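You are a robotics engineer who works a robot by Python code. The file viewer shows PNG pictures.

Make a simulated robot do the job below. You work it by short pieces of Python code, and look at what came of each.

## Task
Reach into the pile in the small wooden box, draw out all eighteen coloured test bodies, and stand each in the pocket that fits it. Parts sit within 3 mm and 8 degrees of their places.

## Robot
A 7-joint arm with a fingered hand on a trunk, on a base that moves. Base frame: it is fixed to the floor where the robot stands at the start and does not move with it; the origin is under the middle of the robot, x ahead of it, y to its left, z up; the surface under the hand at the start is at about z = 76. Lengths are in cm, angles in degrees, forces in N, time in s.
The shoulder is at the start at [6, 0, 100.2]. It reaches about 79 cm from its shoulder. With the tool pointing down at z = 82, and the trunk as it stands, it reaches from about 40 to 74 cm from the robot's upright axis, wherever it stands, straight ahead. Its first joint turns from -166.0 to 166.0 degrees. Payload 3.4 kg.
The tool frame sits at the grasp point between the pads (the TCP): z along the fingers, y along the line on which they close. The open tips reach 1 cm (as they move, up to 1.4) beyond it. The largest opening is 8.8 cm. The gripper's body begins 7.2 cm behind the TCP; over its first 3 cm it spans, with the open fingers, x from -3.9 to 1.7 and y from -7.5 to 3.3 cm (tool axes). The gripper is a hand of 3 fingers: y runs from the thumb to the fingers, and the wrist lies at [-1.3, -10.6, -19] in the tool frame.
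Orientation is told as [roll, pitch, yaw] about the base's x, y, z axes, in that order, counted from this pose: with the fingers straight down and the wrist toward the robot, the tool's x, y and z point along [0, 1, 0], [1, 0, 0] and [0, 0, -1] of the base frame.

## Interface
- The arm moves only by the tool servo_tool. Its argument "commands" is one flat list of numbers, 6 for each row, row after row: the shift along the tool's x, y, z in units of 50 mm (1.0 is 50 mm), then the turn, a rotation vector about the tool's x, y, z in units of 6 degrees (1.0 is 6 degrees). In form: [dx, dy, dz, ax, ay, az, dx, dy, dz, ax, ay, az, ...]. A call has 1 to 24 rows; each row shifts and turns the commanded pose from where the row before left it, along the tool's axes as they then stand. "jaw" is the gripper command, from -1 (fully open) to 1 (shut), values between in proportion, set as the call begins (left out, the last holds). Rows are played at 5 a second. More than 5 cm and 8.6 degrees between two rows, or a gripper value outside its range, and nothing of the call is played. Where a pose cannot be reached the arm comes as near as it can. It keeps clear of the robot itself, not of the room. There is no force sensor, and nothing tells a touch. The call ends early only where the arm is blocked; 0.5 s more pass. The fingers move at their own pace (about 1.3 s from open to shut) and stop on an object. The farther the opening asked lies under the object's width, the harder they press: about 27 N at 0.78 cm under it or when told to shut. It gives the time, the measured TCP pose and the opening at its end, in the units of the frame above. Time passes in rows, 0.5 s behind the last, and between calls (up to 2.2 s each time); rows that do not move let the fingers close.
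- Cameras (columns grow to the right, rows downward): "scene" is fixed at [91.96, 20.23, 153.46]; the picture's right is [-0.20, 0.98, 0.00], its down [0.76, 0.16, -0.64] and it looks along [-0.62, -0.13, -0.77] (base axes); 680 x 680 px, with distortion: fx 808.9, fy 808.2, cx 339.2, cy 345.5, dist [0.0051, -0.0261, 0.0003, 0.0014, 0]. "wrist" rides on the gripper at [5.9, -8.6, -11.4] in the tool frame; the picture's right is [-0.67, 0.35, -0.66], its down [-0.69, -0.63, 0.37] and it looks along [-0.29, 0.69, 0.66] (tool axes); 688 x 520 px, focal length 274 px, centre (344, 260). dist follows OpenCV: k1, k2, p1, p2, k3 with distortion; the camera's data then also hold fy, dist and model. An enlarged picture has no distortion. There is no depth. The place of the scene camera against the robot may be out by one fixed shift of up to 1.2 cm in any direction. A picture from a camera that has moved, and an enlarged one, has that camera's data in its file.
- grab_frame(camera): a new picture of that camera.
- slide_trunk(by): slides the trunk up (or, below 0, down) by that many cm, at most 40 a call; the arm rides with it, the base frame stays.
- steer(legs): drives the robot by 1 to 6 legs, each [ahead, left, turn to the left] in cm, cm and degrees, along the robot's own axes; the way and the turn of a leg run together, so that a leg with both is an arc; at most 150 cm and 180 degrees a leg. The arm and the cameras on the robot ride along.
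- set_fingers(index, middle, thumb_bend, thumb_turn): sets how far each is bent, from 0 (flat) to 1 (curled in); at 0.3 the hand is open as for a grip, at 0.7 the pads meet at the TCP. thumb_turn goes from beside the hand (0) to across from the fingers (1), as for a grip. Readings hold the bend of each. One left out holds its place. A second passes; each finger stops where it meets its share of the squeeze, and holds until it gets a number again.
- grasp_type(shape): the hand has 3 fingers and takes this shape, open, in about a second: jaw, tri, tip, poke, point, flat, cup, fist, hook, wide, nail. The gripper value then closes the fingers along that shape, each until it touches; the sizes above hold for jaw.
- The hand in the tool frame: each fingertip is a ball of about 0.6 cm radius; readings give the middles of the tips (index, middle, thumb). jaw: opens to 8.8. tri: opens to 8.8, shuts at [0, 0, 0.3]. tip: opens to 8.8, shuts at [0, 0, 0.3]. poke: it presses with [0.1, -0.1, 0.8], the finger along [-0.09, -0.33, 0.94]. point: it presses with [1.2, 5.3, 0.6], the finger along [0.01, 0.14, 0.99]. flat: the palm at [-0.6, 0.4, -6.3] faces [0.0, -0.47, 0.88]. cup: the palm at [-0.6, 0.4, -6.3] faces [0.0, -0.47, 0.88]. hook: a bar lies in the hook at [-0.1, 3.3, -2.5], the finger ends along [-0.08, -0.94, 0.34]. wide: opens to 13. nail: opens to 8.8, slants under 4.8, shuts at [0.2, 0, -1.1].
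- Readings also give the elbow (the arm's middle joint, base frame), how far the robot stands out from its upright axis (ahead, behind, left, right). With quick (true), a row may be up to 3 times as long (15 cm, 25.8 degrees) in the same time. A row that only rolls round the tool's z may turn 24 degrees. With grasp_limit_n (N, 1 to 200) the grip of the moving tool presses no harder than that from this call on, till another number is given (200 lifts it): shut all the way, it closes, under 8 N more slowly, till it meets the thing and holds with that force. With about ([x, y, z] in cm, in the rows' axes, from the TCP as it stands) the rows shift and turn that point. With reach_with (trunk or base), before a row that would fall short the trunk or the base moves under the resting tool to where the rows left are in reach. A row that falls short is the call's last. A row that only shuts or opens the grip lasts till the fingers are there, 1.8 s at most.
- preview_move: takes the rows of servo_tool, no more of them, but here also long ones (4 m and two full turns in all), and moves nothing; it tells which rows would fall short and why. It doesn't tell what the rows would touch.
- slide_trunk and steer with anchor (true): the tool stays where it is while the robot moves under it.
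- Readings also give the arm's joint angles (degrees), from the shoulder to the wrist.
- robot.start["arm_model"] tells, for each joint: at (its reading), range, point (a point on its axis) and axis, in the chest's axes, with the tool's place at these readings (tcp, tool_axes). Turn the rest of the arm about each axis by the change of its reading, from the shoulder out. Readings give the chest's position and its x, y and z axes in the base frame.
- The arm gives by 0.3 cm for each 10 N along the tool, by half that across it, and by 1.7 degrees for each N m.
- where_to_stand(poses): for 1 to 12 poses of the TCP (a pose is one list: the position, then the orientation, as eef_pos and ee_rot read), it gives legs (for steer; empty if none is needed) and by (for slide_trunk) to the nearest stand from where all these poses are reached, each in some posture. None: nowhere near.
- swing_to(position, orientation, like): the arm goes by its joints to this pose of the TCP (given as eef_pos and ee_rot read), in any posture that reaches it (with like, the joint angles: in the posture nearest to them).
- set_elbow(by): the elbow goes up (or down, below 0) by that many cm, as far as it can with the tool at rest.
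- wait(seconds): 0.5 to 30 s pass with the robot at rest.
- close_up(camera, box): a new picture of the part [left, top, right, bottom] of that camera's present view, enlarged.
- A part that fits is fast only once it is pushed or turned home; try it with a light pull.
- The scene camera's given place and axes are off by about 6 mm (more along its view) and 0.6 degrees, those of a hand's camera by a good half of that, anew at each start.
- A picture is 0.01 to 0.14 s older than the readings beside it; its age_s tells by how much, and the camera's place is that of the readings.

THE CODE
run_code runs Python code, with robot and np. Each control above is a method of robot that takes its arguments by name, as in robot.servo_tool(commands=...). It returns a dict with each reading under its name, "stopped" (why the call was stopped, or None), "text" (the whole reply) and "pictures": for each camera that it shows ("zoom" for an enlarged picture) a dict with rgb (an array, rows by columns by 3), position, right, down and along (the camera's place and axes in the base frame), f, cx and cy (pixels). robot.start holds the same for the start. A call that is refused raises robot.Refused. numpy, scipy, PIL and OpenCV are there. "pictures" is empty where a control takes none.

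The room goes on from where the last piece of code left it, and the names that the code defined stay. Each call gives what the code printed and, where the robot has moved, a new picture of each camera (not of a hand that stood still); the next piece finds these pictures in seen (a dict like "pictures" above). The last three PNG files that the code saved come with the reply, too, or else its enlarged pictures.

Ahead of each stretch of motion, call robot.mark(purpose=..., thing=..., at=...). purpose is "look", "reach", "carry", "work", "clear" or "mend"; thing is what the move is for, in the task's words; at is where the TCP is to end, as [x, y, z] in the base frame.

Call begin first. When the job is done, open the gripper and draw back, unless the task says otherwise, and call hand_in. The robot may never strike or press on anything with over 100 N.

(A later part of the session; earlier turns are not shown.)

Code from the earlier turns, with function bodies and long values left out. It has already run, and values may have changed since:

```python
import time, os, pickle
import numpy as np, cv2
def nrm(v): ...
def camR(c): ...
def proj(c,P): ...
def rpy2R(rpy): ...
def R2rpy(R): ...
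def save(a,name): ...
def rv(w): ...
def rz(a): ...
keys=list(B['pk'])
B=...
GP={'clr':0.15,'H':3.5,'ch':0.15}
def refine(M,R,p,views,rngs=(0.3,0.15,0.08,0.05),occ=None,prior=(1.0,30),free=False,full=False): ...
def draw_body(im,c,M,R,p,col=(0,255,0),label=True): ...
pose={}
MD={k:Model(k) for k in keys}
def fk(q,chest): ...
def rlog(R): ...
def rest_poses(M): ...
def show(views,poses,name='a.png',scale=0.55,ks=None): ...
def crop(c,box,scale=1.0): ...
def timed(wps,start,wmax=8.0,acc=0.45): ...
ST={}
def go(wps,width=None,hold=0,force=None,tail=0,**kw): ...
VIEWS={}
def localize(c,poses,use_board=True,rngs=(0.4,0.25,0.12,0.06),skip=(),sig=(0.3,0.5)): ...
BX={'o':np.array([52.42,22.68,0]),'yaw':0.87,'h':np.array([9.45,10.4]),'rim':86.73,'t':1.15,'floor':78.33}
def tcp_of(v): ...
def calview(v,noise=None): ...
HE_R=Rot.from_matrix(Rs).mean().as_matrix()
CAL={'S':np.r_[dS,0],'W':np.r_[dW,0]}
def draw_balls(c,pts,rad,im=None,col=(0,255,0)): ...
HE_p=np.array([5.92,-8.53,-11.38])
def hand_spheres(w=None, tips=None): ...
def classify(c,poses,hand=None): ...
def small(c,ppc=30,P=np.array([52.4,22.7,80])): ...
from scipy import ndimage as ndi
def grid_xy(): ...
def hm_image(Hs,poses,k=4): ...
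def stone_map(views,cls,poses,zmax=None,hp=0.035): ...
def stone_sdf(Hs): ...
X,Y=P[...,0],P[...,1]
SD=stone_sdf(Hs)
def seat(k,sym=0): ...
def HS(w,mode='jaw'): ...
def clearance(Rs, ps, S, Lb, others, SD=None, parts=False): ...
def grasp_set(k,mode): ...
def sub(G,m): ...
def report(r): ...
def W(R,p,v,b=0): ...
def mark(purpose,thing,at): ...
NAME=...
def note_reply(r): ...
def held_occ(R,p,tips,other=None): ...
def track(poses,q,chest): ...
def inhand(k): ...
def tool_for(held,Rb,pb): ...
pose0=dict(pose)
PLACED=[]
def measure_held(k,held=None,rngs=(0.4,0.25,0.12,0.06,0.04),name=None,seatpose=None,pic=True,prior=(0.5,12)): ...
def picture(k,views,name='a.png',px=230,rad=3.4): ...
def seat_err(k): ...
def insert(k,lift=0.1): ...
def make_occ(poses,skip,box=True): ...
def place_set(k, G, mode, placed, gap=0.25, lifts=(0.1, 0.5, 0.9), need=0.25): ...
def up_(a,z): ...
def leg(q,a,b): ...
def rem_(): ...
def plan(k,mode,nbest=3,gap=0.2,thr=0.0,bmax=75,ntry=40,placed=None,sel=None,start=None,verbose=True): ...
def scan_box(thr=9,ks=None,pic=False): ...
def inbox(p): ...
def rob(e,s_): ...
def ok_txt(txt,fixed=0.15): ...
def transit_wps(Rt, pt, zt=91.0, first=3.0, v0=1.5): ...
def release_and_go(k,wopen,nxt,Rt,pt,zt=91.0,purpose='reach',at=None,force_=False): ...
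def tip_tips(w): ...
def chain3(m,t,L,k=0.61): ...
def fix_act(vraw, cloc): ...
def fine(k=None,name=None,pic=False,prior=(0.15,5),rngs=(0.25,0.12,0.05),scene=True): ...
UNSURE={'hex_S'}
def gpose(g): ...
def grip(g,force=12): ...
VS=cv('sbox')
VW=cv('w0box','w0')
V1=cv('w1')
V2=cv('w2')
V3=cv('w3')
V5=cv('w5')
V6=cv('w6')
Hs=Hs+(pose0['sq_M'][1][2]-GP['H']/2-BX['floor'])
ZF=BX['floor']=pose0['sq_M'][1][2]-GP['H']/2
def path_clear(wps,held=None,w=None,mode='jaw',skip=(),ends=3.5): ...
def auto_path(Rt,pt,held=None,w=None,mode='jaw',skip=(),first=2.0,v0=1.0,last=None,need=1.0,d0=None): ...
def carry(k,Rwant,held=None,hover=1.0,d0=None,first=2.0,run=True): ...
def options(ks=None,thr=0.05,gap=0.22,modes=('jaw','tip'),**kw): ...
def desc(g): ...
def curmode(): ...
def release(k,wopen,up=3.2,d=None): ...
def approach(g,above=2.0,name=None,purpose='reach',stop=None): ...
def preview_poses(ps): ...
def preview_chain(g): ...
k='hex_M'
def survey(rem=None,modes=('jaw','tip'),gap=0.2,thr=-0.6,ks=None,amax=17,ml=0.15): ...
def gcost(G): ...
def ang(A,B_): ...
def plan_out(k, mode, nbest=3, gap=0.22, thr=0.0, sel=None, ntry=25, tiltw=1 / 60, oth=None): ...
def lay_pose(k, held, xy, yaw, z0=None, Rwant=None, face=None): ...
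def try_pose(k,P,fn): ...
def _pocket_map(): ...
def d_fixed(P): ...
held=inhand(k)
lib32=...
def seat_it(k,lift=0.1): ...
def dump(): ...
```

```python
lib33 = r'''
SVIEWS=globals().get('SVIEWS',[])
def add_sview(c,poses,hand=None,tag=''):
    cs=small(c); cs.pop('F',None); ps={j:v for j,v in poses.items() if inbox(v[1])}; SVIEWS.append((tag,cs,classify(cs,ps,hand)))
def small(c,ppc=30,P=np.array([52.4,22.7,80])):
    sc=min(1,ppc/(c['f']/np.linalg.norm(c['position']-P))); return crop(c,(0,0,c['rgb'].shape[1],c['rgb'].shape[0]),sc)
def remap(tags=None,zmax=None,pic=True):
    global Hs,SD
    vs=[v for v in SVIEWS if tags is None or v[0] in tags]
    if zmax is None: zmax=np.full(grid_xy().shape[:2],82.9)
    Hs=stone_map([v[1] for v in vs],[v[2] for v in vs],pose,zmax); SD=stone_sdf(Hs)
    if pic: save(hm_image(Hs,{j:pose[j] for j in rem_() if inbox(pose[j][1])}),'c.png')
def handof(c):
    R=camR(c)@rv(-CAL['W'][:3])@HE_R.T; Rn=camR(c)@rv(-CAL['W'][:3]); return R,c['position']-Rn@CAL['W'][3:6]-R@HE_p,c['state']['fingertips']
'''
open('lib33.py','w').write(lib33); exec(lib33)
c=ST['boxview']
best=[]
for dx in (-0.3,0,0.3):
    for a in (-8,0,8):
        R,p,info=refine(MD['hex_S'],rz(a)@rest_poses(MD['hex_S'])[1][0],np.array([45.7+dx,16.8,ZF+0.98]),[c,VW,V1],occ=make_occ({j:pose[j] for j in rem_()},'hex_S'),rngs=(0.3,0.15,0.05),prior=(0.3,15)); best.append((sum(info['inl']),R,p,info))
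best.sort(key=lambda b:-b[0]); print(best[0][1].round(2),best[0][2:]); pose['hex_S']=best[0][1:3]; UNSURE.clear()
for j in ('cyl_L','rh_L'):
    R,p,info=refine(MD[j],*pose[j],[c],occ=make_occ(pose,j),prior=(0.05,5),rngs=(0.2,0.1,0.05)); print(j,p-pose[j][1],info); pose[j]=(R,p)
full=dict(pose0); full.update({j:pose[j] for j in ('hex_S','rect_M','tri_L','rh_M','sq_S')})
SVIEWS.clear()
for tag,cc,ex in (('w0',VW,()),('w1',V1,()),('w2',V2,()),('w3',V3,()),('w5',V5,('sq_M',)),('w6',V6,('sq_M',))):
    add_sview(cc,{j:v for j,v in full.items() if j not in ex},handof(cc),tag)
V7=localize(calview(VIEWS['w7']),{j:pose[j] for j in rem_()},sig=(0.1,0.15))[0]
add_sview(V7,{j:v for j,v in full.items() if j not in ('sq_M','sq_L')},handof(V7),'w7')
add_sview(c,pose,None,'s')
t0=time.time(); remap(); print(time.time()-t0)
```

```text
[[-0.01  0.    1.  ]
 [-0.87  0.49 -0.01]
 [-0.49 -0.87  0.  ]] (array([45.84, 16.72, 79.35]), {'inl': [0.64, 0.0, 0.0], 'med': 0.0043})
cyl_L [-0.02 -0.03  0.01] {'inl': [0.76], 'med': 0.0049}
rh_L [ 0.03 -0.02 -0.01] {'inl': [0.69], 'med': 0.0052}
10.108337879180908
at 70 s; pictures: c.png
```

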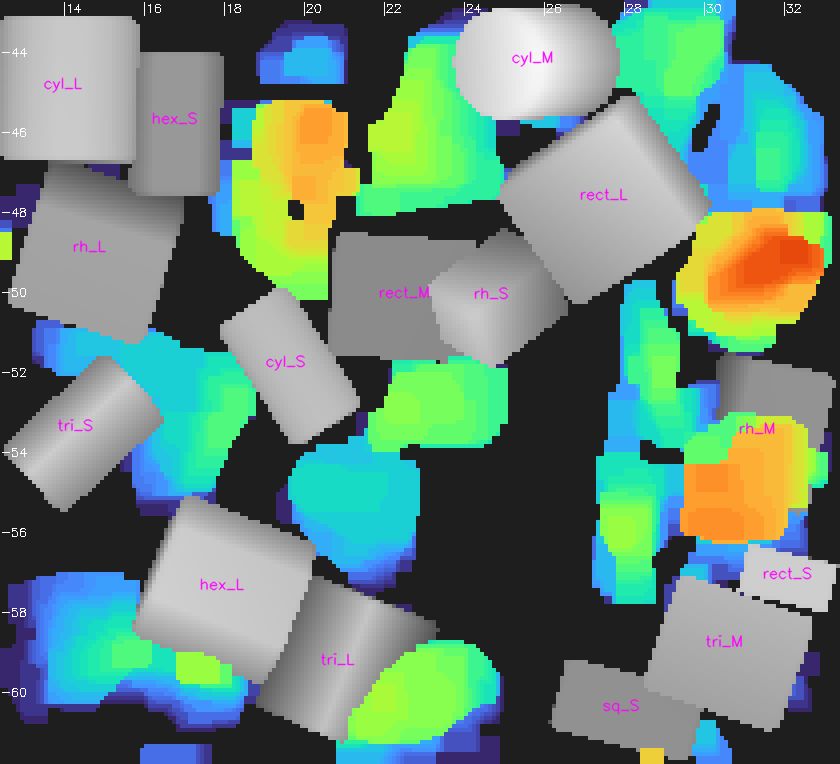

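```python
Hs[(X>60.5)&(Y>26)]=ZF; Hs[(Y<13)&(X<50)]=ZF; Hs=ndi.grey_dilation(Hs,size=(2,2)); SD=stone_sdf(Hs)
RES=survey(thr=-0.5)
OP=options(['cyl_M','cyl_S','rect_L','rh_S','hex_L','rect_S'],thr=-0.3,gap=0.2,sel=lambda G:G['al']<22)
```

```text
rh_S    |jaw 45:  -   60:  -   75:  -   90:  -   end:  -   |tip 45:-0.37 60:-0.37 75:-0.37 90:-0.37 end:  -   {'rect_L': -0.24}
tri_S   |jaw 45:  -   60:  -   75:  -   90:  -   end:  -   |tip 45:  -   60:  -   75:  -   90:  -   end:  -   
rect_L  |jaw 45:  -   60:-0.45 75:-0.26 90:-0.26 end:-0.44 |tip 45:  -   60:-0.13 75:-0.10 90:-0.10 end:-0.29 
hex_L   |jaw 45:  -   60:  -   75:-0.28 90:-0.28 end:-0.43 |tip 45:  -   60:-0.44 75:-0.34 90:-0.29 end:-0.27 
rh_L    |jaw 45:  -   60:  -   75:  -   90:  -   end:  -   |tip 45:  -   60:  -   75:  -   90:  -   end:  -   {'hex_S': -0.19}
rect_M  |jaw 45:  -   60:  -   75:  -   90:  -   end:  -   |tip 45:  -   60:  -   75:  -   90:  -   end:  -   {'rh_S': -0.61}
tri_L   |jaw 45:  -   60:  -   75:  -   90:  -   end:  -   |tip 45:  -   60:  -   75:  -   90:  -   end:  -   {'hex_L': -0.36}
tri_M   |jaw 45:  -   60:  -   75:  -   90:  -   end:  -   |tip 45:  -   60:  -   75:  -   90:  -   end:  -   
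rect_S  |jaw 45:-0.47 60:-0.47 75:-0.47 90:-0.47 end:  -   |tip 45:-0.31 60:-0.31 75:-0.31 90:-0.31 end:  -   
rh_M    |jaw 45:  -   60:  -   75:  -   90:  -   end:  -   |tip 45:  -   60:  -   75:  -   90:  -   end:  -   
cyl_S   |jaw 45:  -   60:  -   75:-0.14 90: 0.04 end:-0.29 |tip 45:-0.01 60: 0.04 75: 0.04 90: 0.04 end: 0.48 
cyl_M   |jaw 45:  -   60:  -   75:  -   90:  -   end:  -   |tip 45: 0.06 60: 0.06 75: 0.06 90: 0.06 end:  -   
cyl_L   |jaw 45:  -   60:  -   75:  -   90:  -   end:  -   |tip 45:  -   60:  -   75:  -   90:  -   end:  -   
sq_S    |jaw 45:  -   60:  -   75:  -   90:  -   end:  -   |tip 45:  -   60:  -   75:  -   90:  -   end:  -   {'tri_M': -0.19}
hex_S   |jaw 45:  -   60:  -   75:  -   90:  -   end:  -   |tip 45:  -   60:  -   75:  -   90:  -   end:  -   {'cyl_L': -0.16}
cyl_M tip cost 1.94 cl -0.23 al 9 cv 3 mg 0.60/1.00 beta -25 h 0.75 w 2.75 lift 0.1 pick [ -4  29 -49] place [-25   0 -44]
cyl_S tip cost 2.55 cl -0.21 al 5 cv 5 mg 0.60/1.00 beta 65 h 0.75 w 2.07 lift 0.1 pick [-23   4 -56] place [ 65   0 -89]
rh_S tip cost 3.58 cl 0.35 al 12 cv 12 mg 0.35/0.00 beta -40 h 0.50 w 2.68 lift 0.1 pick [ 6 -1 39] place [-40   0  91]
rect_L tip cost 3.79 cl -0.11 al 10 cv 0 mg 0.35/0.56 beta 70 h 0.50 w 3.88 lift 0.1 pick [-12 -13 124] place [ 70   0 -82]
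cyl_S jaw cost 4.14 cl -0.21 al 15 cv 4 mg 0.36/1.00 beta 65 h 1.05 w 2.05 lift 0.5 pick [-23   4 -56] place [  65    0 -104]
rect_L jaw cost 5.41 cl -0.28 al 10 cv 1 mg 0.34/0.32 beta 70 h 1.05 w 3.90 lift 0.5 pick [-12 -13 124] place [ 70   0 -82]
at 70 s; pictures: none, as the robot has not moved
```

```python
src=open('lib15.py').read(); a=src.index('def clearance'); b=src.index('def closings')
t=src[a:b].replace("np.minimum(np.minimum(df,db),ds+0.05)","np.minimum(np.minimum(df,db+SOFT[0]),ds+0.05+SOFT[0])"); open('lib15b.py','w').write("SOFT=[0.0]\n"+t); exec(open('lib15b.py').read())
k='cyl_M'; gs=plan(k,'tip',nbest=5,gap=0.18,thr=0.03,sel=lambda G:G['al']<21)
for g in gs:
    print(clearance(g['R'][None],g['p'][None],*HS(g['wo'],'tip'),{j:pose[j] for j in pose if j!=k},SD,parts=True),g['off'],g['q1'].round(),g['q2'].round()); preview_chain(g)
```

```text
cyl_M tip cost 1.88 cl 0.09 al 16 mg 0.35/1.00 beta -25 h 0.50 w 2.66 lift 0.1 pick [ -4  29 -49] place [-25   0 -44] turn 82 36 lim 16 16
cyl_M tip cost 1.92 cl 0.09 al 16 mg 0.35/1.00 beta -25 h 0.50 w 2.66 lift 0.1 pick [ -4  29 -49] place [-25   0 -29] turn 82 43 lim 16 16
cyl_M tip cost 1.96 cl 0.09 al 16 mg 0.35/1.00 beta -25 h 0.50 w 2.66 lift 0.1 pick [ -4  29 -49] place [-25   0 -14] turn 82 53 lim 16 16
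cyl_M tip cost 2.02 cl 0.09 al 16 mg 0.35/1.00 beta -25 h 0.50 w 2.66 lift 0.1 pick [ -4  29 -49] place [-25   0   1] turn 82 65 lim 16 16
cyl_M tip cost 2.05 cl 0.09 al 16 mg 0.35/1.00 beta -35 h 0.50 w 2.66 lift 0.1 pick [-14  29 -49] place [-35   0  16] turn 75 77 lim 10 10
[[0.12 1.15 0.04]] 0.44999999999999885 [-80.  90. -96.  87.  82.  92.  40.] [ -30.   98. -107.   36.   67.   79.   34.]
chain: every row is in reach
[[0.12 1.15 0.04]] 0.44999999999999885 [-80.  90. -96.  87.  82.  92.  40.] [ -42.  101. -104.   59.   75.   65.   11.]
chain: every row is in reach
[[0.12 1.15 0.04]] 0.44999999999999885 [-80.  90. -96.  87.  82.  92.  40.] [-49. 100. -99.  73.  85.  55. -13.]
chain: every row is in reach
[[0.12 1.15 0.04]] 0.44999999999999885 [-80.  90. -96.  87.  82.  92.  40.] [-52.  97. -94.  83.  99.  49. -40.]
chain: every row is in reach
[[0.17 1.04 0.04]] 0.44999999999999885 [-74.  90. -96.  75.  78.  98.  39.] [-57.  97. -90.  90. 110.  43. -67.]
chain: every row is in reach
at 70 s; pictures: scene, wrist
```

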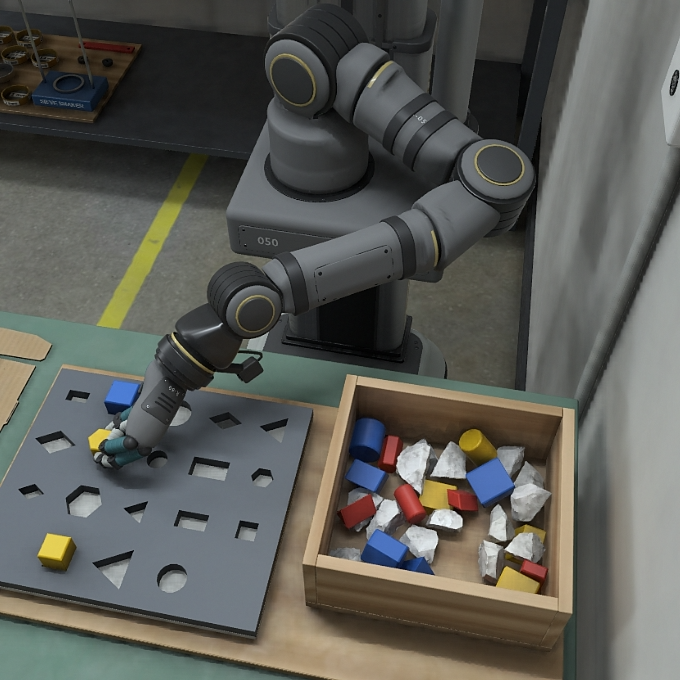

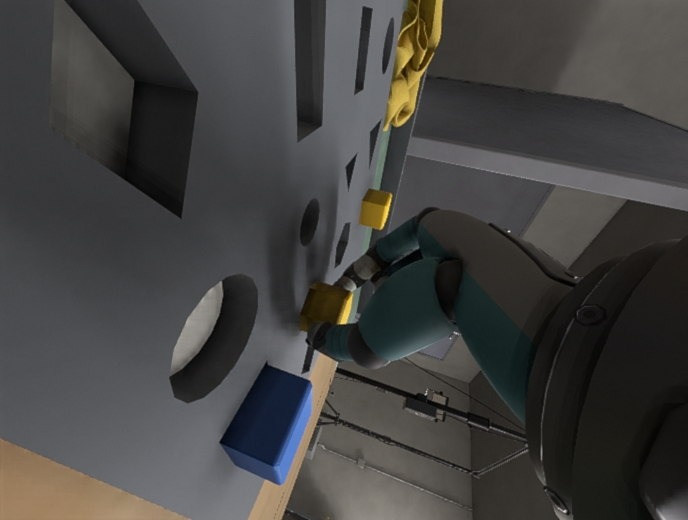

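```python
for sf in (0.15,0.3):
    SOFT[0]=sf; gs2=plan(k,'tip',nbest=1,gap=0.18,thr=0.05,sel=lambda G:G['al']<14)
    for g in gs2: print(clearance(g['R'][None],g['p'][None],*HS(g['wo'],'tip'),{j:pose[j] for j in pose if j!=k},SD,parts=True),g['off'])
SOFT[0]=0
def show_grasp(g,views,name='a.png',px=250,rad=4.5):
    R,p=g['R'],g['p']; S,Lb=HS(g['wo'],g['mode']); m=(Lb<3)|((Lb==3)&(np.arange(len(S))%3==0)&(S[:,2]>-2.4)); ims=[]
    for c in views:
        u=proj(c,p); h=rad*c['f']/((p-c['position'])@c['along']); cc=crop(c,(u[0]-h,u[1]-h,u[0]+h,u[1]+h),px/h); ims.append(draw_balls(cc,S[m,:3]@R.T+p,S[m,3])[:2*px-8,:2*px-8])
    save(np.hstack(ims),name)
show_grasp((gs2 or gs)[0],[ST['boxview'],V2,V3])
```

```text
cyl_M tip no grip 0
cyl_M tip no grip 0
at 70 s; pictures: a.png
```

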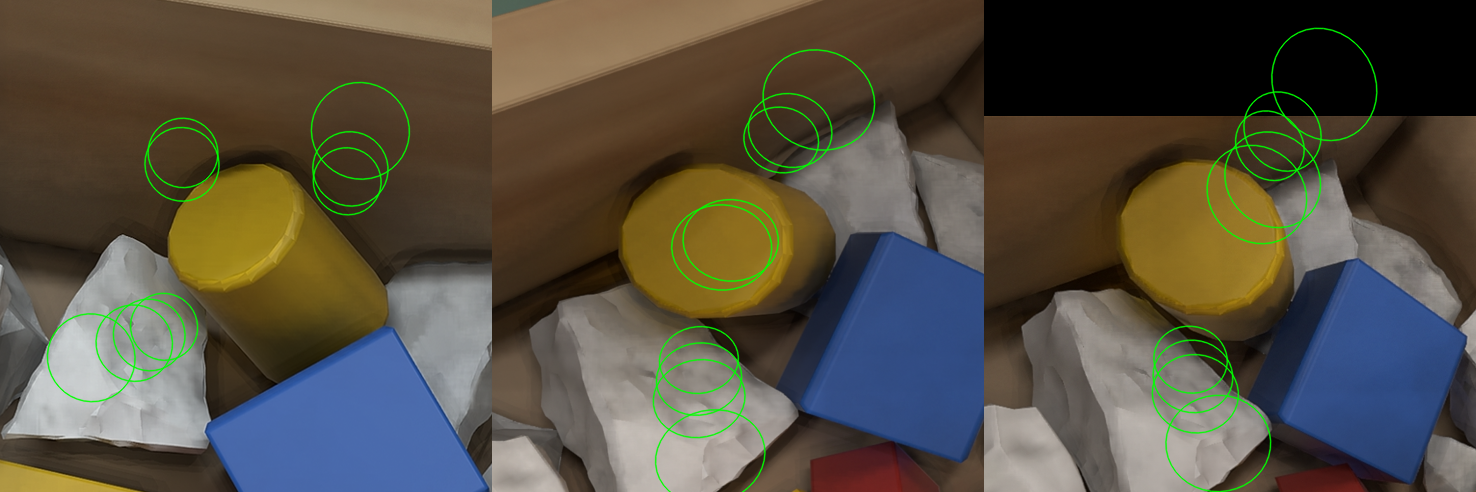

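```python
release('hex_M',3.2,up=3.5)
r=robot.set_elbow(by=16.0); note_reply(r); report(r); print(r['elbow'])
gs=plan(k,'tip',nbest=3,gap=0.18,thr=0.03,sel=lambda G:G['al']<17); g=gs[0]; assert preview_chain(g)
approach(g); fine(k,'w10',pic=True); print(ST['r']['fingertips'],ST['r']['elbow'])
R,p=gpose(g); print(clearance(R[None],p[None],*HS(g['wo'],'tip'),{j:pose[j] for j in pose if j!=k},SD,parts=True))
```

```text
rows 3 hand: fixed 0.77@0% bodies 0.63@0% stones 9.00@0% | ik 0.02 arm 4.2 q [-69, 100, -88, 122, 117, 35, -82]
5 rows t 72.6  at [ 51.51 -13.05  84.28] [-49.9, -1.9, 3.3] w 3.17 | act-cmd [ 0.12  0.05 -0.25] [ 0.03 -0.12  0.23] q [-69, 99, -87, 122, 118, 34, -83] chest 100.4
t 74.3  at [ 51.6  -12.99  84.37] [-50.0, -2.1, 3.2] w 3.17 | act-cmd [ 0.21  0.11 -0.16] [ 0.08 -0.2   0.1 ] q [-63, 64, -72, 122, 154, 9, -145] chest 100.39
[19.91, 19.77, 111.18]
cyl_M tip cost 1.88 cl 0.09 al 16 mg 0.35/1.00 beta -25 h 0.50 w 2.66 lift 0.1 pick [ -4  29 -49] place [-25   0 -44] turn 81 36 lim 2 3
cyl_M tip cost 1.91 cl 0.09 al 16 mg 0.35/1.00 beta -25 h 0.50 w 2.66 lift 0.1 pick [ -4  29 -49] place [-25   0 -29] turn 81 43 lim 2 3
cyl_M tip cost 1.96 cl 0.09 al 16 mg 0.35/1.00 beta -25 h 0.50 w 2.66 lift 0.1 pick [ -4  29 -49] place [-25   0 -14] turn 81 53 lim 2 3
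chain: every row is in reach
path height 89.5 room 1.38
rows 13 hand: fixed 0.74@99% bodies 1.10@99% stones 1.39@99% | ik 0.01 arm 4.0 q [-23, 37, 13, 86, 162, -62, -91] | every row is in reach
13 rows t 77.4  at [45.3  24.25 83.88] [-4.6, 28.7, -49.2] w 3.14 | act-cmd [ 0.18 -0.   -0.31] [-0.05 -0.27 -0.02] q [-16, 38, 22, 86, 155, -63, -87] chest 100.33
cam {'n': 494, 'inl': 0.83, 'rot': array([-0.04,  0.09,  0.02]), 'sh': array([ 0.02, -0.11,  0.11])}
cyl_M moved [0.01 0.01 0.04] [ 1.1 -2.5 -1. ] {'inl': [0.48, 0.52], 'med': 0.0032}
[[-0.04, 2.13, 0.29], [-0.72, -0.35, -3.97], [-0.02, -2.28, 0.15]] [23.56, 6.48, 118.78]
[[-0.04  1.25  0.11]]
at 77 s; pictures: scene, wrist, a.png
```

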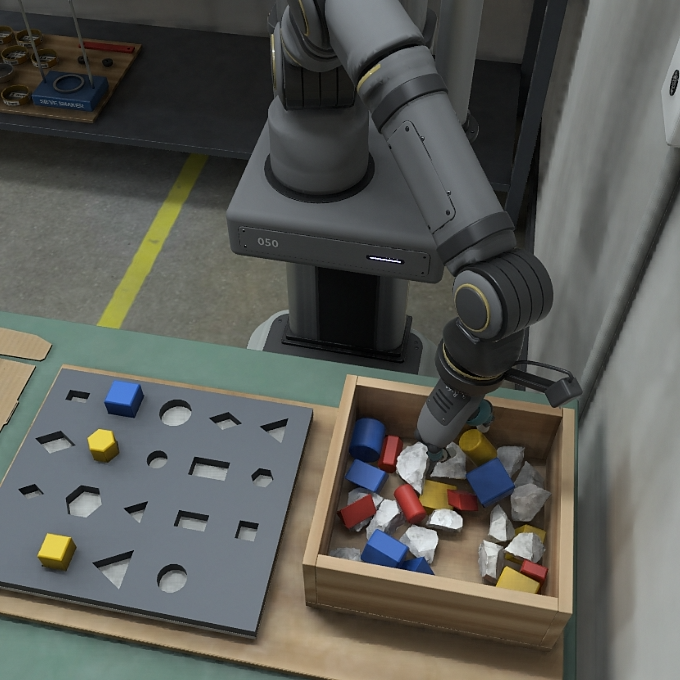

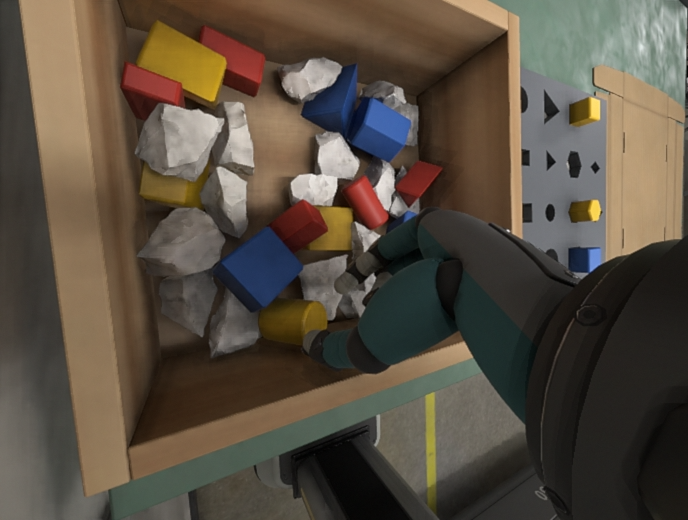

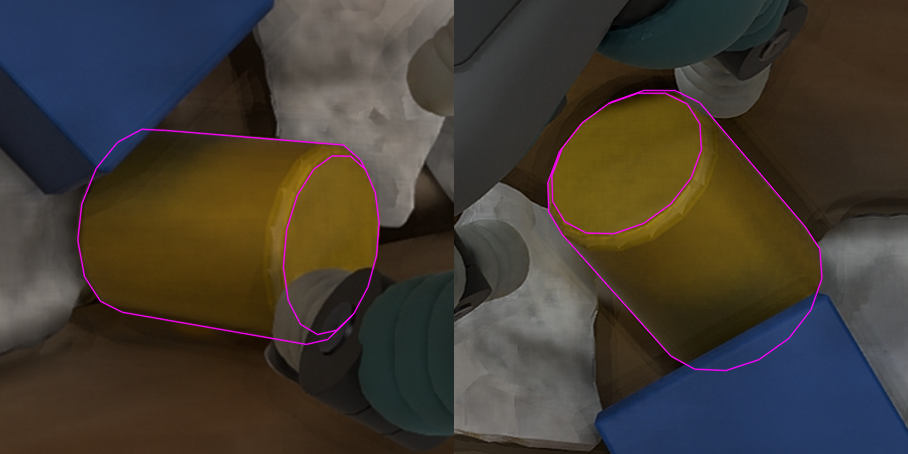

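```python
lib34 = r'''
def minrot(a,b):
    w=np.cross(a,b); s_=np.linalg.norm(w); return np.eye(3) if s_<1e-9 else rv(w/s_*np.arctan2(s_,a@b))
def gpose(g):
    if g['k'] not in pose: return g['R'],g['p']
    Rb,pb=pose[g['k']]
    if MD[g['k']].shape=='cyl':
        R0_=g['R']@g['Rt'].T; a=Rb[:,2]*np.sign(Rb[:,2]@R0_[:,2]); Rb=minrot(R0_[:,2],a)@R0_
    return Rb@g['Rt'],Rb@g['ot']+pb
def best_sym(held,Rt):
    k,Rh,ph=held; return min((seat(k,s_) for s_ in MD[k].sym),key=lambda o:ang(o[0]@Rh.T,Rt))
def seat_err(k):
    Rn,pn=pose[k]; Rs,ps=min((seat(k,i) for i in range(len(MD[k].sym))),key=lambda o:ang(o[0],Rn))
    return Rs,ps,pn-ps,np.degrees(rlog(Rn@Rs.T))
_refine=globals().get('_refine',refine)
def refine(M,R,p,views,**kw):
    R,p,info=_refine(M,R,p,views,**kw)
    if M.shape=='cyl':
        kw=dict(kw,rngs=(0.06,0.04,0.04)); out=[_refine(M,R@rz(a),p,views,**kw) for a in (0,-7.5,7.5,11.25)]
        R,p,info=min(out,key=lambda o:o[2]['med']); info['phases']=[o[2]['med'] for o in out]
    return R,p,info
'''
open('lib34.py','w').write(lib34); exec(lib34)
fine(k,prior=(0.15,8)); R,p=gpose(g); print(R2rpy(R),p,g['p'])
S_,Lb=HS(g['wo'],'tip'); d=d_fixed(S_[:,:3]@R.T+p)-S_[:,3]; print([(S_[i].round(2).tolist(),d[i].round(2)) for i in np.argsort(d)[:3]],clearance(R[None],p[None],S_,Lb,{j:pose[j] for j in pose if j!=k},SD,parts=True))
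add_sview(ST['wview'],pose,handof(ST['wview']),'w10')
```

```text
cam {'n': 491, 'inl': 0.82, 'rot': array([-0.04,  0.08,  0.03]), 'sh': array([ 0.02, -0.11,  0.11])}
cyl_M moved [0. 0. 0.] [-0.   0.2 -0.2] {'inl': [0.48, 0.53], 'med': 0.0034, 'phases': [0.0034, 0.0034, 0.0037, 0.0055]}
[ -1.86  28.29 -49.44] [44.64 25.07 82.33] [44.7  25.1  82.28]
[([0.02, -2.91, -1.51, 0.85], np.float64(0.0)), ([0.02, -2.71, -1.07, 0.79], np.float64(0.03)), ([0.02, -2.51, -0.63, 0.72], np.float64(0.06))] [[0.   1.27 0.09]]
at 77 s; pictures: none, as the robot has not moved
```

```python
lib35 = r'''
def test_lift(k,dz=2.0,d0=None,at=None,pic=True):
    fine(k,prior=(0.3,12)); h0=inhand(k); R_,p_=ST['act']; w0=ST['r']['width']; d0=np.array([0,0,1.]) if d0 is None else nrm(d0); old=pose[k]
    mark('carry',NAME[k],seat(k)[1]+[0,0,1] if at is None else at); r=go([W(R_,p_+d0*dz,1.0)]); print(r['fingertips'])
    if r['width']<w0-0.8: print('SLIPPED'); pose[k]=old; return None
    R_,p_=ST['act']; pose[k]=(R_@h0[1],R_@h0[2]+p_); fine(k,prior=(0.5,15),pic=pic,rngs=(0.4,0.25,0.12,0.05)); h1=inhand(k)
    print('slip',(h1[2]-h0[2]).round(2),np.degrees(rlog(h1[1]@h0[1].T)).round(1)); return h1
'''
open('lib35.py','w').write(lib35); exec(lib35)
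r=grip(g,5); held=test_lift(k)
```

```text
room [0.   1.27 0.09]
3 rows t 78.7  at [44.64 25.29 82.52] [-2.0, 28.4, -49.6] w 2.97 | act-cmd [ 0.2   0.11 -0.01] [-0.17 -0.04 -0.12] q [-13, 39, 26, 89, 150, -59, -80] chest 100.4
reached [0.   0.22 0.19]
1 rows t 79.9  at [44.62 25.31 82.45] [-2.0, 28.4, -49.6] w 2.17 | act-cmd [ 0.18  0.13 -0.07] [-0.15 -0.07 -0.14] q [-14, 39, 26, 90, 150, -59, -80] chest 100.4
planned 2.66 [[0.01, 1.76, 0.39], [-0.72, -0.32, -4.51], [-0.03, -1.75, 0.19]] [0.58, 0.97, 0.6, 1.0]
cam {'n': 357, 'inl': 0.83, 'rot': array([0.09, 0.19, 0.06]), 'sh': array([ 0.  , -0.22, -0.05])}
cyl_M moved [-0.03 -0.02  0.01] [ 3.2 -1.6  0.7] {'inl': [0.41, 0.34], 'med': 0.0038, 'phases': [0.0038, 0.005, 0.0066, 0.0074]}
3 rows t 81.0  at [44.63 25.12 84.55] [-2.0, 28.3, -49.6] w 2.16 | act-cmd [ 0.19 -0.06  0.02] [-0.15 -0.07 -0.14] q [-11, 38, 30, 89, 150, -62, -80] chest 100.45
[[0.01, 1.76, 0.39], [-0.61, -0.24, -4.75], [-0.03, -1.75, 0.19]]
cam {'n': 445, 'inl': 0.81, 'rot': array([0.16, 0.19, 0.03]), 'sh': array([ 0.03, -0.12, -0.1 ])}
cyl_M moved [ 0.01 -0.14 -0.11] [-0.5  0.5  0.9] {'inl': [0.62, 0.5], 'med': 0.0065, 'phases': [0.0065, 0.0067, 0.0084, 0.0073]}
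slip [-0.03  0.02  0.01] [-0.3 -1.  -0.5]
at 81 s; pictures: scene, wrist, a.png
```

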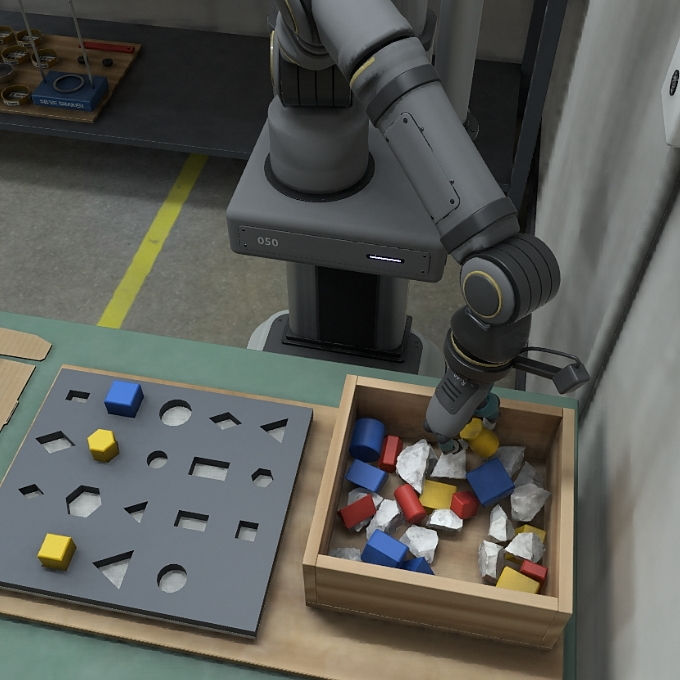

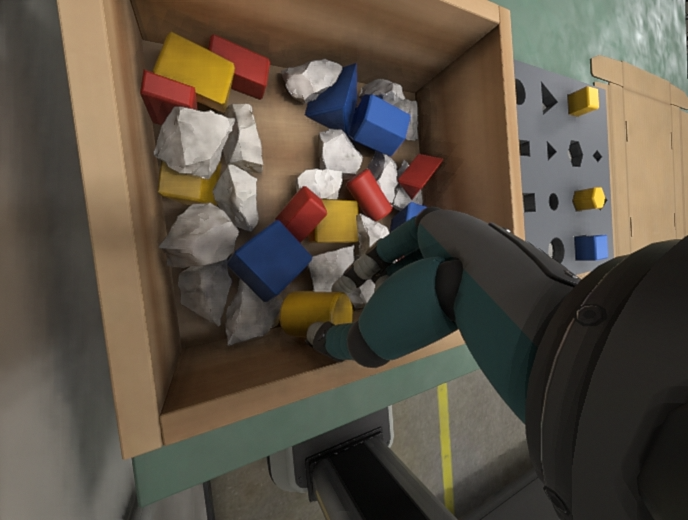

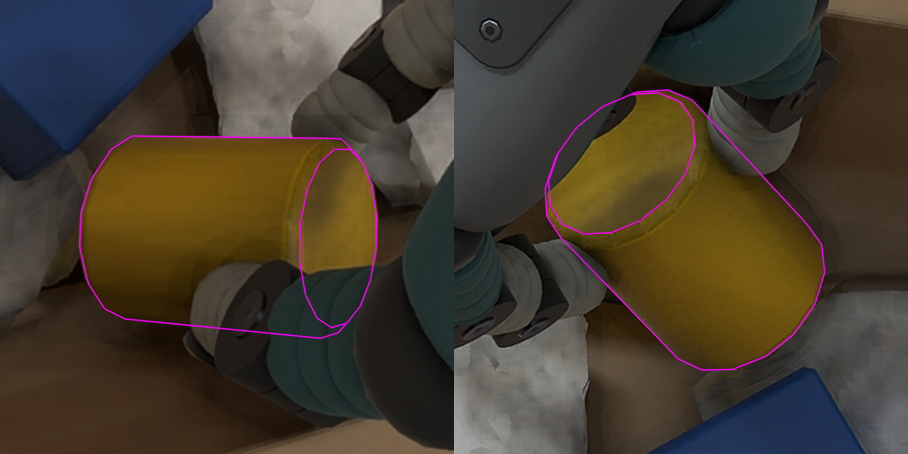

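```python
UNSURE.update({'rect_L','rh_S'}); ST['act']=tcp_of(ST['wpic']); fine(k,prior=(0.5,15)); held=inhand(k)
wps=carry(k,rpy2R([-25,0,-35]),held,run=False,first=1.0); Q,_,_=track(timed(wps,ST['cmd']),ST['q'],ST['chest']); print(Q[::3].round().astype(int).tolist())
carry(k,rpy2R([-25,0,-35]),held,first=1.0);
```

```text
cam {'n': 342, 'inl': 0.76, 'rot': array([0.21, 0.25, 0.02]), 'sh': array([ 0.04, -0.13, -0.1 ])}
cyl_M moved [0.01 0.   0.01] [ 0.1 -0.1  0.2] {'inl': [0.64, 0.47], 'med': 0.0066, 'phases': [0.0066, 0.0066, 0.0084, 0.008]}
path height 92.5 room 0.19
rows 12 hand: fixed 0.23@0% bodies 2.41@0% stones 2.17@0% | body (after 4 cm): [0.2 9.  9. ] | ik 0.01 arm 3.9 q [-9, 58, 7, 57, 122, -64, -117] | every row is in reach
[[-10, 36, 31, 88, 150, -64, -81], [-10, 34, 29, 79, 147, -76, -92], [-10, 42, 18, 69, 135, -75, -109], [-9, 54, 9, 59, 124, -67, -119]]
path height 92.5 room 0.19
rows 12 hand: fixed 0.23@0% bodies 2.41@0% stones 2.17@0% | body (after 4 cm): [0.2 9.  9. ] | ik 0.01 arm 3.9 q [-9, 58, 7, 57, 122, -64, -117] | every row is in reach
12 rows t 84.0  at [64.03 -0.69 83.38] [-26.5, -2.1, -32.1] w 2.11 | act-cmd [ 0.17  0.16 -0.33] [ 0.18 -0.15 -0.13] q [-4, 60, 16, 56, 114, -66, -116] chest 100.45
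[[-0.04, 1.67, 0.32], [-0.61, -0.24, -4.75], [-0.01, -1.72, 0.31]]
cam {'n': 207, 'inl': 0.91, 'rot': array([ 0.03, -0.12,  0.02]), 'sh': array([ 0.06, -0.03,  0.15])} body {'inl': [0.6, 0.0], 'med': 0.0026, 'phases': [0.003, 0.0028, 0.0026, 0.0057]}
off seat [array([-0.02,  0.4 ,  2.3 ]), array([-1.  , -2.18, -0.93])]
at 84 s; pictures: scene, wrist, a.png
```

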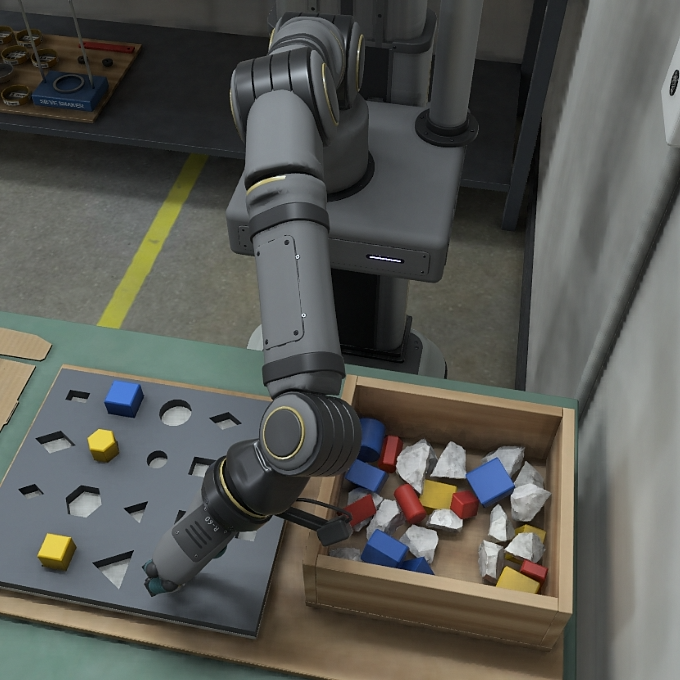

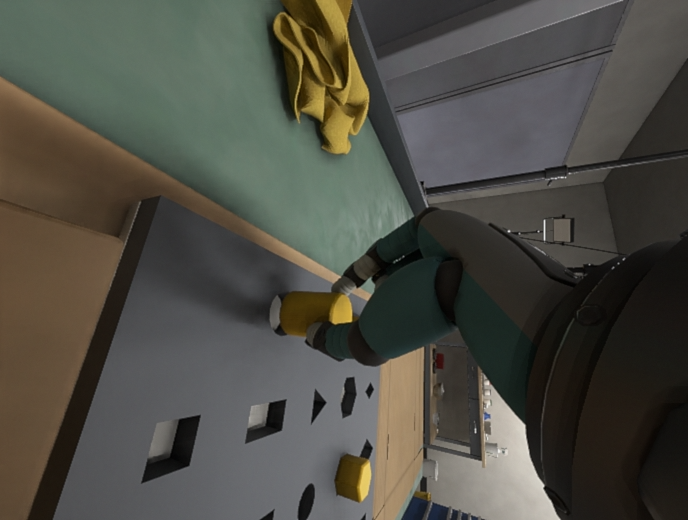

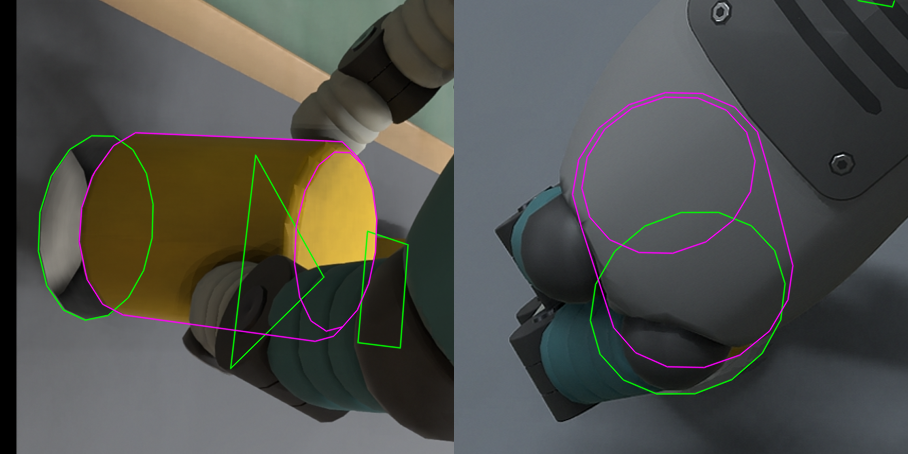

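```python
cz=ST['views'][0]; Rt_,pt_,_=handof(cz); Rn,pn=pose[k]; h2=(k,Rt_.T@Rn,Rt_.T@(pn-pt_)); rayd=nrm(h2[2]-HE_p)
print('in-hand change',(h2[2]-held[2]).round(3),'along ray',((h2[2]-held[2])@rayd).round(3),np.degrees(rlog(h2[1]@held[1].T)).round(1),rayd)
print('registered tool - act',pt_-ST['act'][1])
for sg in (0.5,0.05,0.02):
    R,p,info=refine(MD[k],Rt_@held[1],Rt_@held[2]+pt_,[cz],occ=held_occ(Rt_,pt_,ST['r']['fingertips']),prior=(sg,8),rngs=(0.2,0.1,0.05)); print(sg,(p-seat(k)[1]).round(2),R[:,2].round(3),info)
```

```text
in-hand change [ 0.02 -0.07 -0.05] along ray -0.083 [-1.4 -0.1  1.8] [-0.35  0.51  0.78]
registered tool - act [ 0.06 -0.03  0.14]
0.5 [-0.02  0.4   2.3 ] [-0.04  0.02  1.  ] {'inl': [0.57], 'med': 0.0028, 'phases': [0.0028, 0.0028, 0.0032, 0.0057]}
0.05 [-0.02  0.37  2.28] [-0.04  0.01  1.  ] {'inl': [0.64], 'med': 0.0028, 'phases': [0.0028, 0.0028, 0.003, 0.0047]}
0.02 [-0.01  0.33  2.27] [-0.03 -0.01  1.  ] {'inl': [0.58], 'med': 0.0033, 'phases': [0.0039, 0.0037, 0.0033, 0.0053]}
at 84 s; pictures: none, as the robot has not moved
```

```python
R,p,info=refine(MD[k],Rt_@held[1],Rt_@held[2]+pt_,[cz],occ=held_occ(Rt_,pt_,ST['r']['fingertips']),prior=(0.04,8),rngs=(0.2,0.1,0.05)); pose[k]=(R,p)
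seat_it(k); dump(); c=scan_box()
for j in ('rect_L','rh_S'):
    cands=[refine(MD[j],rv(w)@pose[j][0],pose[j][1]+d,[c],occ=make_occ(pose,j),prior=(0.4,25),rngs=(0.6,0.4,0.2,0.1,0.05)) for w,d in [(np.zeros(3),np.zeros(3))]+[(np.random.RandomState(i).randn(3)*0.2,np.random.RandomState(i+50).randn(3)*0.2) for i in range(14)]]
    R,p,info=max(cands,key=lambda o:o[2]['inl'][0]); print(j,p-pose[j][1],np.degrees(rlog(R@pose[j][0].T)),info,'lowest',((MD[j].V@R.T+p)[:,2].min()-ZF).round(2)); pose[j]=(R,p)
show([crop(c,(450,250,1400,1000))],{j:pose[j] for j in rem_()},'a.png',scale=0.8)
```

```text
room at the seat [0.29 9.   9.  ]
error before [-0.02  0.35  2.28] [ 0.1 -2.   0.4]
4 rows t 85.3  at [64.06 -1.16 81.5 ] [-27.6, -0.8, -32.3] w 2.18 | act-cmd [ 0.13  0.04 -0.02] [-0.11 -0.22  0.01] q [-4, 64, 16, 53, 114, -67, -117] chest 100.45
cam {'n': 197, 'inl': 0.96, 'rot': array([ 0.07, -0.21, -0.06]), 'sh': array([0.06, 0.02, 0.  ])} body {'inl': [0.22, 0.0], 'med': 0.0022, 'phases': [0.0022, 0.0031, 0.0035, 0.0055]}
left [ 0.02 -0.1   0.2 ] [-0.4 -1.4 -3.4]
IN 4
moved: [('rh_S', 0.05), ('rect_M', 0.03), ('sq_S', 'hidden?')]
rect_L [ 0.01 -0.    0.08] [ 13.46 -18.9   -9.08] {'inl': [0.89], 'med': 0.0035} lowest -0.09
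rh_S [0.52 0.3  0.08] [-12.98  18.39  -8.85] {'inl': [0.93], 'med': 0.0056} lowest 0.22
at 85 s; pictures: scene, wrist, a.png
```

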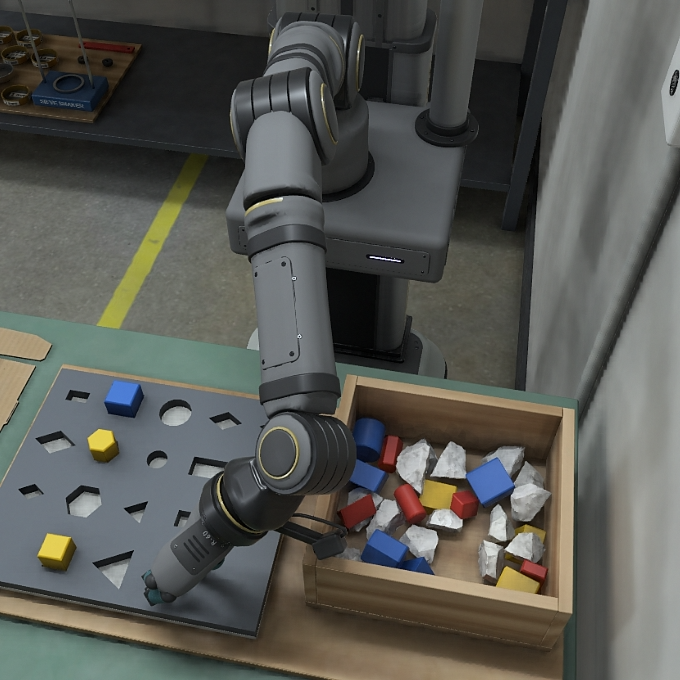

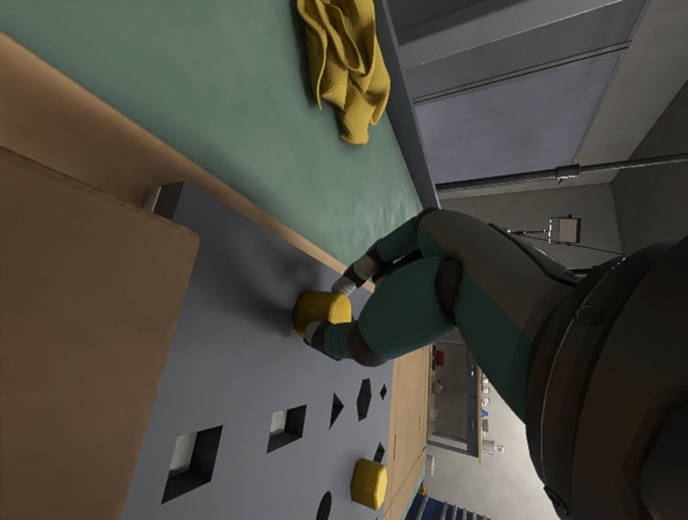

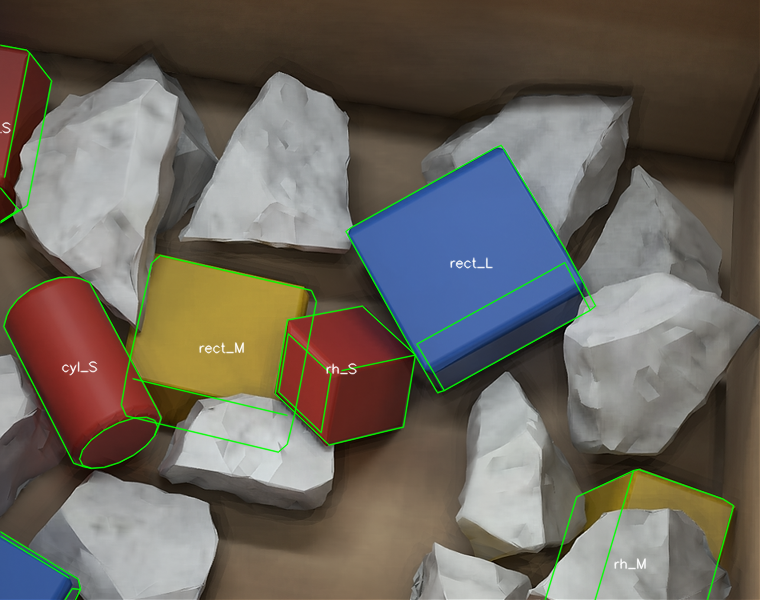

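```python
lib36 = r'''
def refit(j,views,n=14,sr=0.2,sp=0.25,P0=None,prior=(0.6,30),rngs=(0.6,0.4,0.2,0.1,0.05),occ=None):
    R0_,p0_=P0 or pose[j]; rs=np.random.RandomState(1); occ=occ or make_occ(pose,j)
    cands=[_refine(MD[j],rv(w)@R0_,p0_+d,views,occ=occ,prior=prior,rngs=rngs) for w,d in [(np.zeros(3),np.zeros(3))]+[(rs.randn(3)*sr,rs.randn(3)*sp) for i in range(n)]]
    R,p,info=max(cands,key=lambda o:sum(o[2]['inl'])-10*o[2]['med']); print(j,p.round(2),'moved',(p-pose[j][1]).round(2),round(float(ang(R,pose[j][0]))),info,'lowest',((MD[j].V@R.T+p)[:,2].min()-ZF).round(2)); pose[j]=(R,p)
def closeups(k,views,ks=None,rad=5.0,px=300,name='a.png',P=None):
    ims=[]; P=pose[k][1] if P is None else P
    for c in views:
        m=proj(c,P); h=rad*c['f']/((P-c['position'])@c['along']); cc=crop(c,(m[0]-h,m[1]-h,m[0]+h,m[1]+h),px/h); im=cc['rgb'].copy()
        for j in (ks if ks is not None else rem_()): draw_body(im,cc,MD[j],*pose[j])
        ims.append(im[:2*px-8,:2*px-8])
    save(np.hstack(ims),name)
'''
open('lib36.py','w').write(lib36); exec(lib36)
VL=ST['wview']; pose['rect_L']=pose0['rect_L']
VL=localize(VL,{j:pose[j] for j in rem_() if j not in('rect_L','rh_S','rect_M')},sig=(0.1,0.15))[0]
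for j in ('rect_L','rh_S','rect_M'): refit(j,[c,VL],sr=0.1 if j!='rh_S' else 0.2)
closeups('rh_S',[c,VL])
```

```text
rect_L [47.64 27.45 80.23] moved [ 0.01 -0.    0.04] 1 {'inl': [0.88, 0.72], 'med': 0.0036} lowest 0.09
rh_S [50.54 25.12 79.93] moved [-0.11 -0.01 -0.2 ] 1 {'inl': [0.98, 0.59], 'med': 0.0075} lowest 0.03
rect_M [50.14 22.49 79.2 ] moved [0.   0.03 0.08] 3 {'inl': [0.26, 0.47], 'med': 0.0049} lowest -0.01
at 85 s; pictures: a.png
```

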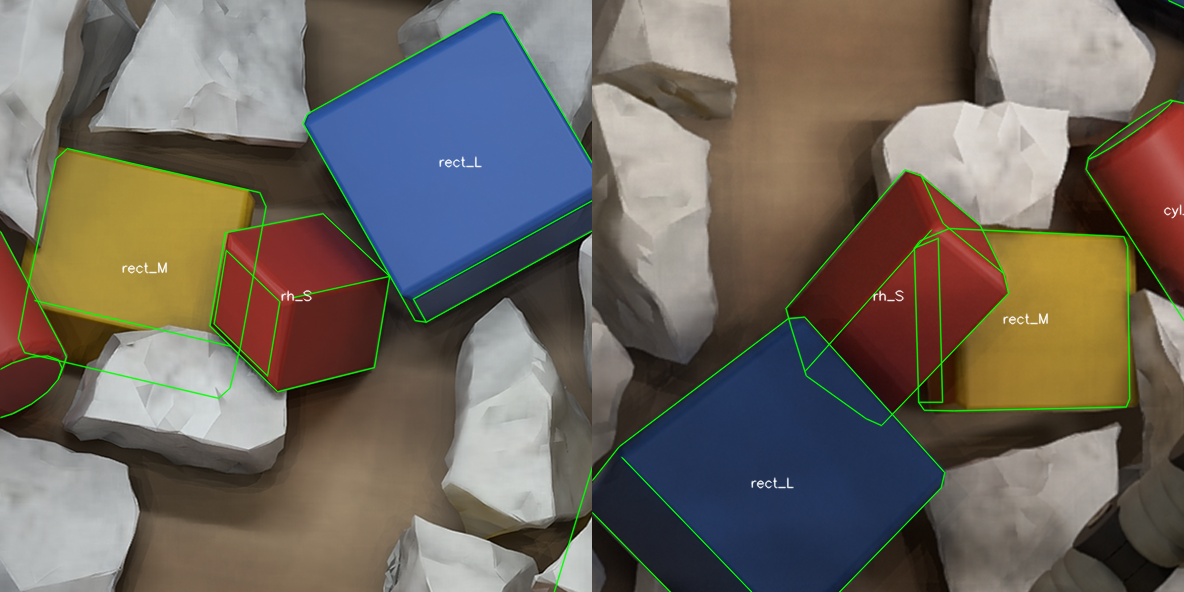

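```python
UNSURE.clear()
R,p,info=refine(MD['rect_M'],pose['rect_M'][0],pose['rect_M'][1]+[0,-0.24,-0.05],[c,VL,VS,V1,V3],occ=make_occ(pose,'rect_M'),prior=(0.15,4),rngs=(0.1,0.05)); print(p,info); pose['rect_M']=(R,p)
add_sview(VL,{j:pose[j] for j in rem_()},handof(VL),'wl'); 
RES=survey(thr=-0.45,ks=['rh_S','rect_L','cyl_S','hex_L','rect_S','rect_M'],amax=19)
q_=ST['q']; flip=lambda q:np.r_[q[:4],q[4]-180*np.sign(q[4]),-q[5],q[6]-180*np.sign(q[6])]
print(flip(q_),np.abs(fk(flip(q_),ST['chest'])[1]-fk(q_,ST['chest'])[1]))
OP=options(['cyl_S','rect_L','rh_S','hex_L'],thr=-0.15,gap=0.18,sel=lambda G:G['al']<20,start=(flip(q_),ST['act']))
```

```text
[50.12 22.29 79.14] {'inl': [0.28, 0.3, 0.31, 0.25, 0.4], 'med': 0.0077}
rh_S    |jaw 45:-0.33 60:-0.33 75:-0.33 90:-0.33 end:  -   |tip 45:-0.07 60:-0.07 75:-0.07 90:-0.07 end:  -   {'rect_L': -0.28}
rect_L  |jaw 45:  -   60:  -   75:-0.13 90:-0.13 end:-0.36 |tip 45:  -   60:-0.14 75:-0.07 90:-0.07 end:-0.15 
cyl_S   |jaw 45:  -   60:  -   75:-0.16 90: 0.02 end:-0.29 |tip 45:-0.01 60: 0.04 75: 0.04 90: 0.04 end: 0.48 
hex_L   |jaw 45:  -   60:  -   75:-0.28 90:-0.28 end:-0.43 |tip 45:  -   60:-0.44 75:-0.34 90:-0.29 end:-0.27 
rect_S  |jaw 45:  -   60:  -   75:  -   90:  -   end:  -   |tip 45:-0.31 60:-0.31 75:-0.31 90:-0.31 end:  -   
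rect_M  |jaw 45:  -   60:  -   75:  -   90:  -   end:  -   |tip 45:  -   60:  -   75:  -   90:  -   end:  -   {'rh_S': -0.28, 'cyl_S': -0.14}
[ -4.1  64.   16.1  53.1 -66.2  67.1  63. ] [0.01 0.   0.  ]
cyl_S tip cost 2.52 cl -0.14 al 10 cv 4 mg 0.60/1.00 beta 65 h 0.75 w 2.06 lift 0.1 pick [-23   4 -56] place [ 65   0 -89]
rh_S tip cost 3.15 cl -0.07 al 11 cv 0 mg 0.35/0.27 beta -40 h 0.50 w 1.43 lift 0.1 pick [  8 -18  64] place [-40   0 -37]
rect_L tip cost 3.59 cl -0.14 al 1 cv 1 mg 0.35/0.29 beta -60 h 0.50 w 3.84 lift 0.1 pick [ 22  21 -56] place [-60   0  91]
rect_L jaw cost 5.28 cl -0.15 al 10 cv 1 mg 0.33/0.31 beta 75 h 1.05 w 3.90 lift 0.5 pick [ -8 -13 125] place [ 75   0 -82]
rh_S jaw cost 7.05 cl -0.04 al 18 cv 12 mg 0.18/0.00 beta 45 h 0.75 w 1.47 lift 0.1 pick [  -3   18 -116] place [ 45   0 -37]
at 85 s; pictures: none, as the robot has not moved
```

```python
def place_table(k,mode,placed,hmax=1.1,lifts=(0.1,0.9),amax=8):
    G=grasp_set(k,mode); m=(G['al']<amax)&(G['up']>0)&(G['h']<hmax)&(G['h']>0.6)&(G['off']<0.1)&(np.abs(G['beta'])<80)&(G['cv']<5.5)
    G=sub(G,m); _,idx=np.unique(np.c_[G['beta'].round(),G['h'].round(1),G['w'].round(1)],axis=0,return_index=True); G=sub(G,idx)
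    if not len(G['w']): return 'none'
    R,p,lift=place_set(k,G,mode,placed,lifts=lifts,gap=0.2,need=0.15); f=lambda m:(int(G['beta'][m].min().round()),int(G['beta'][m].max().round())) if m.any() else None
    return f((lift<0.2).any(1)),f((lift<1).any(1))
allp={j:seat(j) for j in keys}
for j in rem_():
    if j.startswith('tri'): continue
    print(j,'full:',place_table(j,'tip',{i:v for i,v in allp.items() if i!=j}),'now:',place_table(j,'tip',{i:pose[i] for i in PLACED}))
```

```text
rh_S full: ((-50, 60), (-55, 65)) now: ((-50, 60), (-55, 70))
rect_L full: ((-65, 65), (-75, 70)) now: ((-70, 75), (-75, 75))
hex_L full: ((-60, 60), (-70, 70)) now: ((-60, 75), (-70, 75))
rh_L full: ((-55, 60), (-65, 65)) now: ((-55, 60), (-65, 70))
rect_M full: ((-50, 60), (-55, 65)) now: ((-50, 60), (-55, 65))
rect_S full: ((-70, 75), (-75, 75)) now: ((-70, 75), (-75, 75))
rh_M full: ((-60, 60), (-70, 65)) now: ((-70, 60), (-75, 65))
cyl_S full: ((-65, 60), (-70, 65)) now: ((-70, 75), (-75, 75))
cyl_L full: ((-70, 55), (-75, 75)) now: ((-75, 75), (-75, 75))
sq_S full: ((-50, 55), (-55, 65)) now: ((-60, 60), (-60, 65))
hex_S full: ((-65, 50), (-70, 65)) now: ((-70, 75), (-75, 75))
at 85 s; pictures: none, as the robot has not moved
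```

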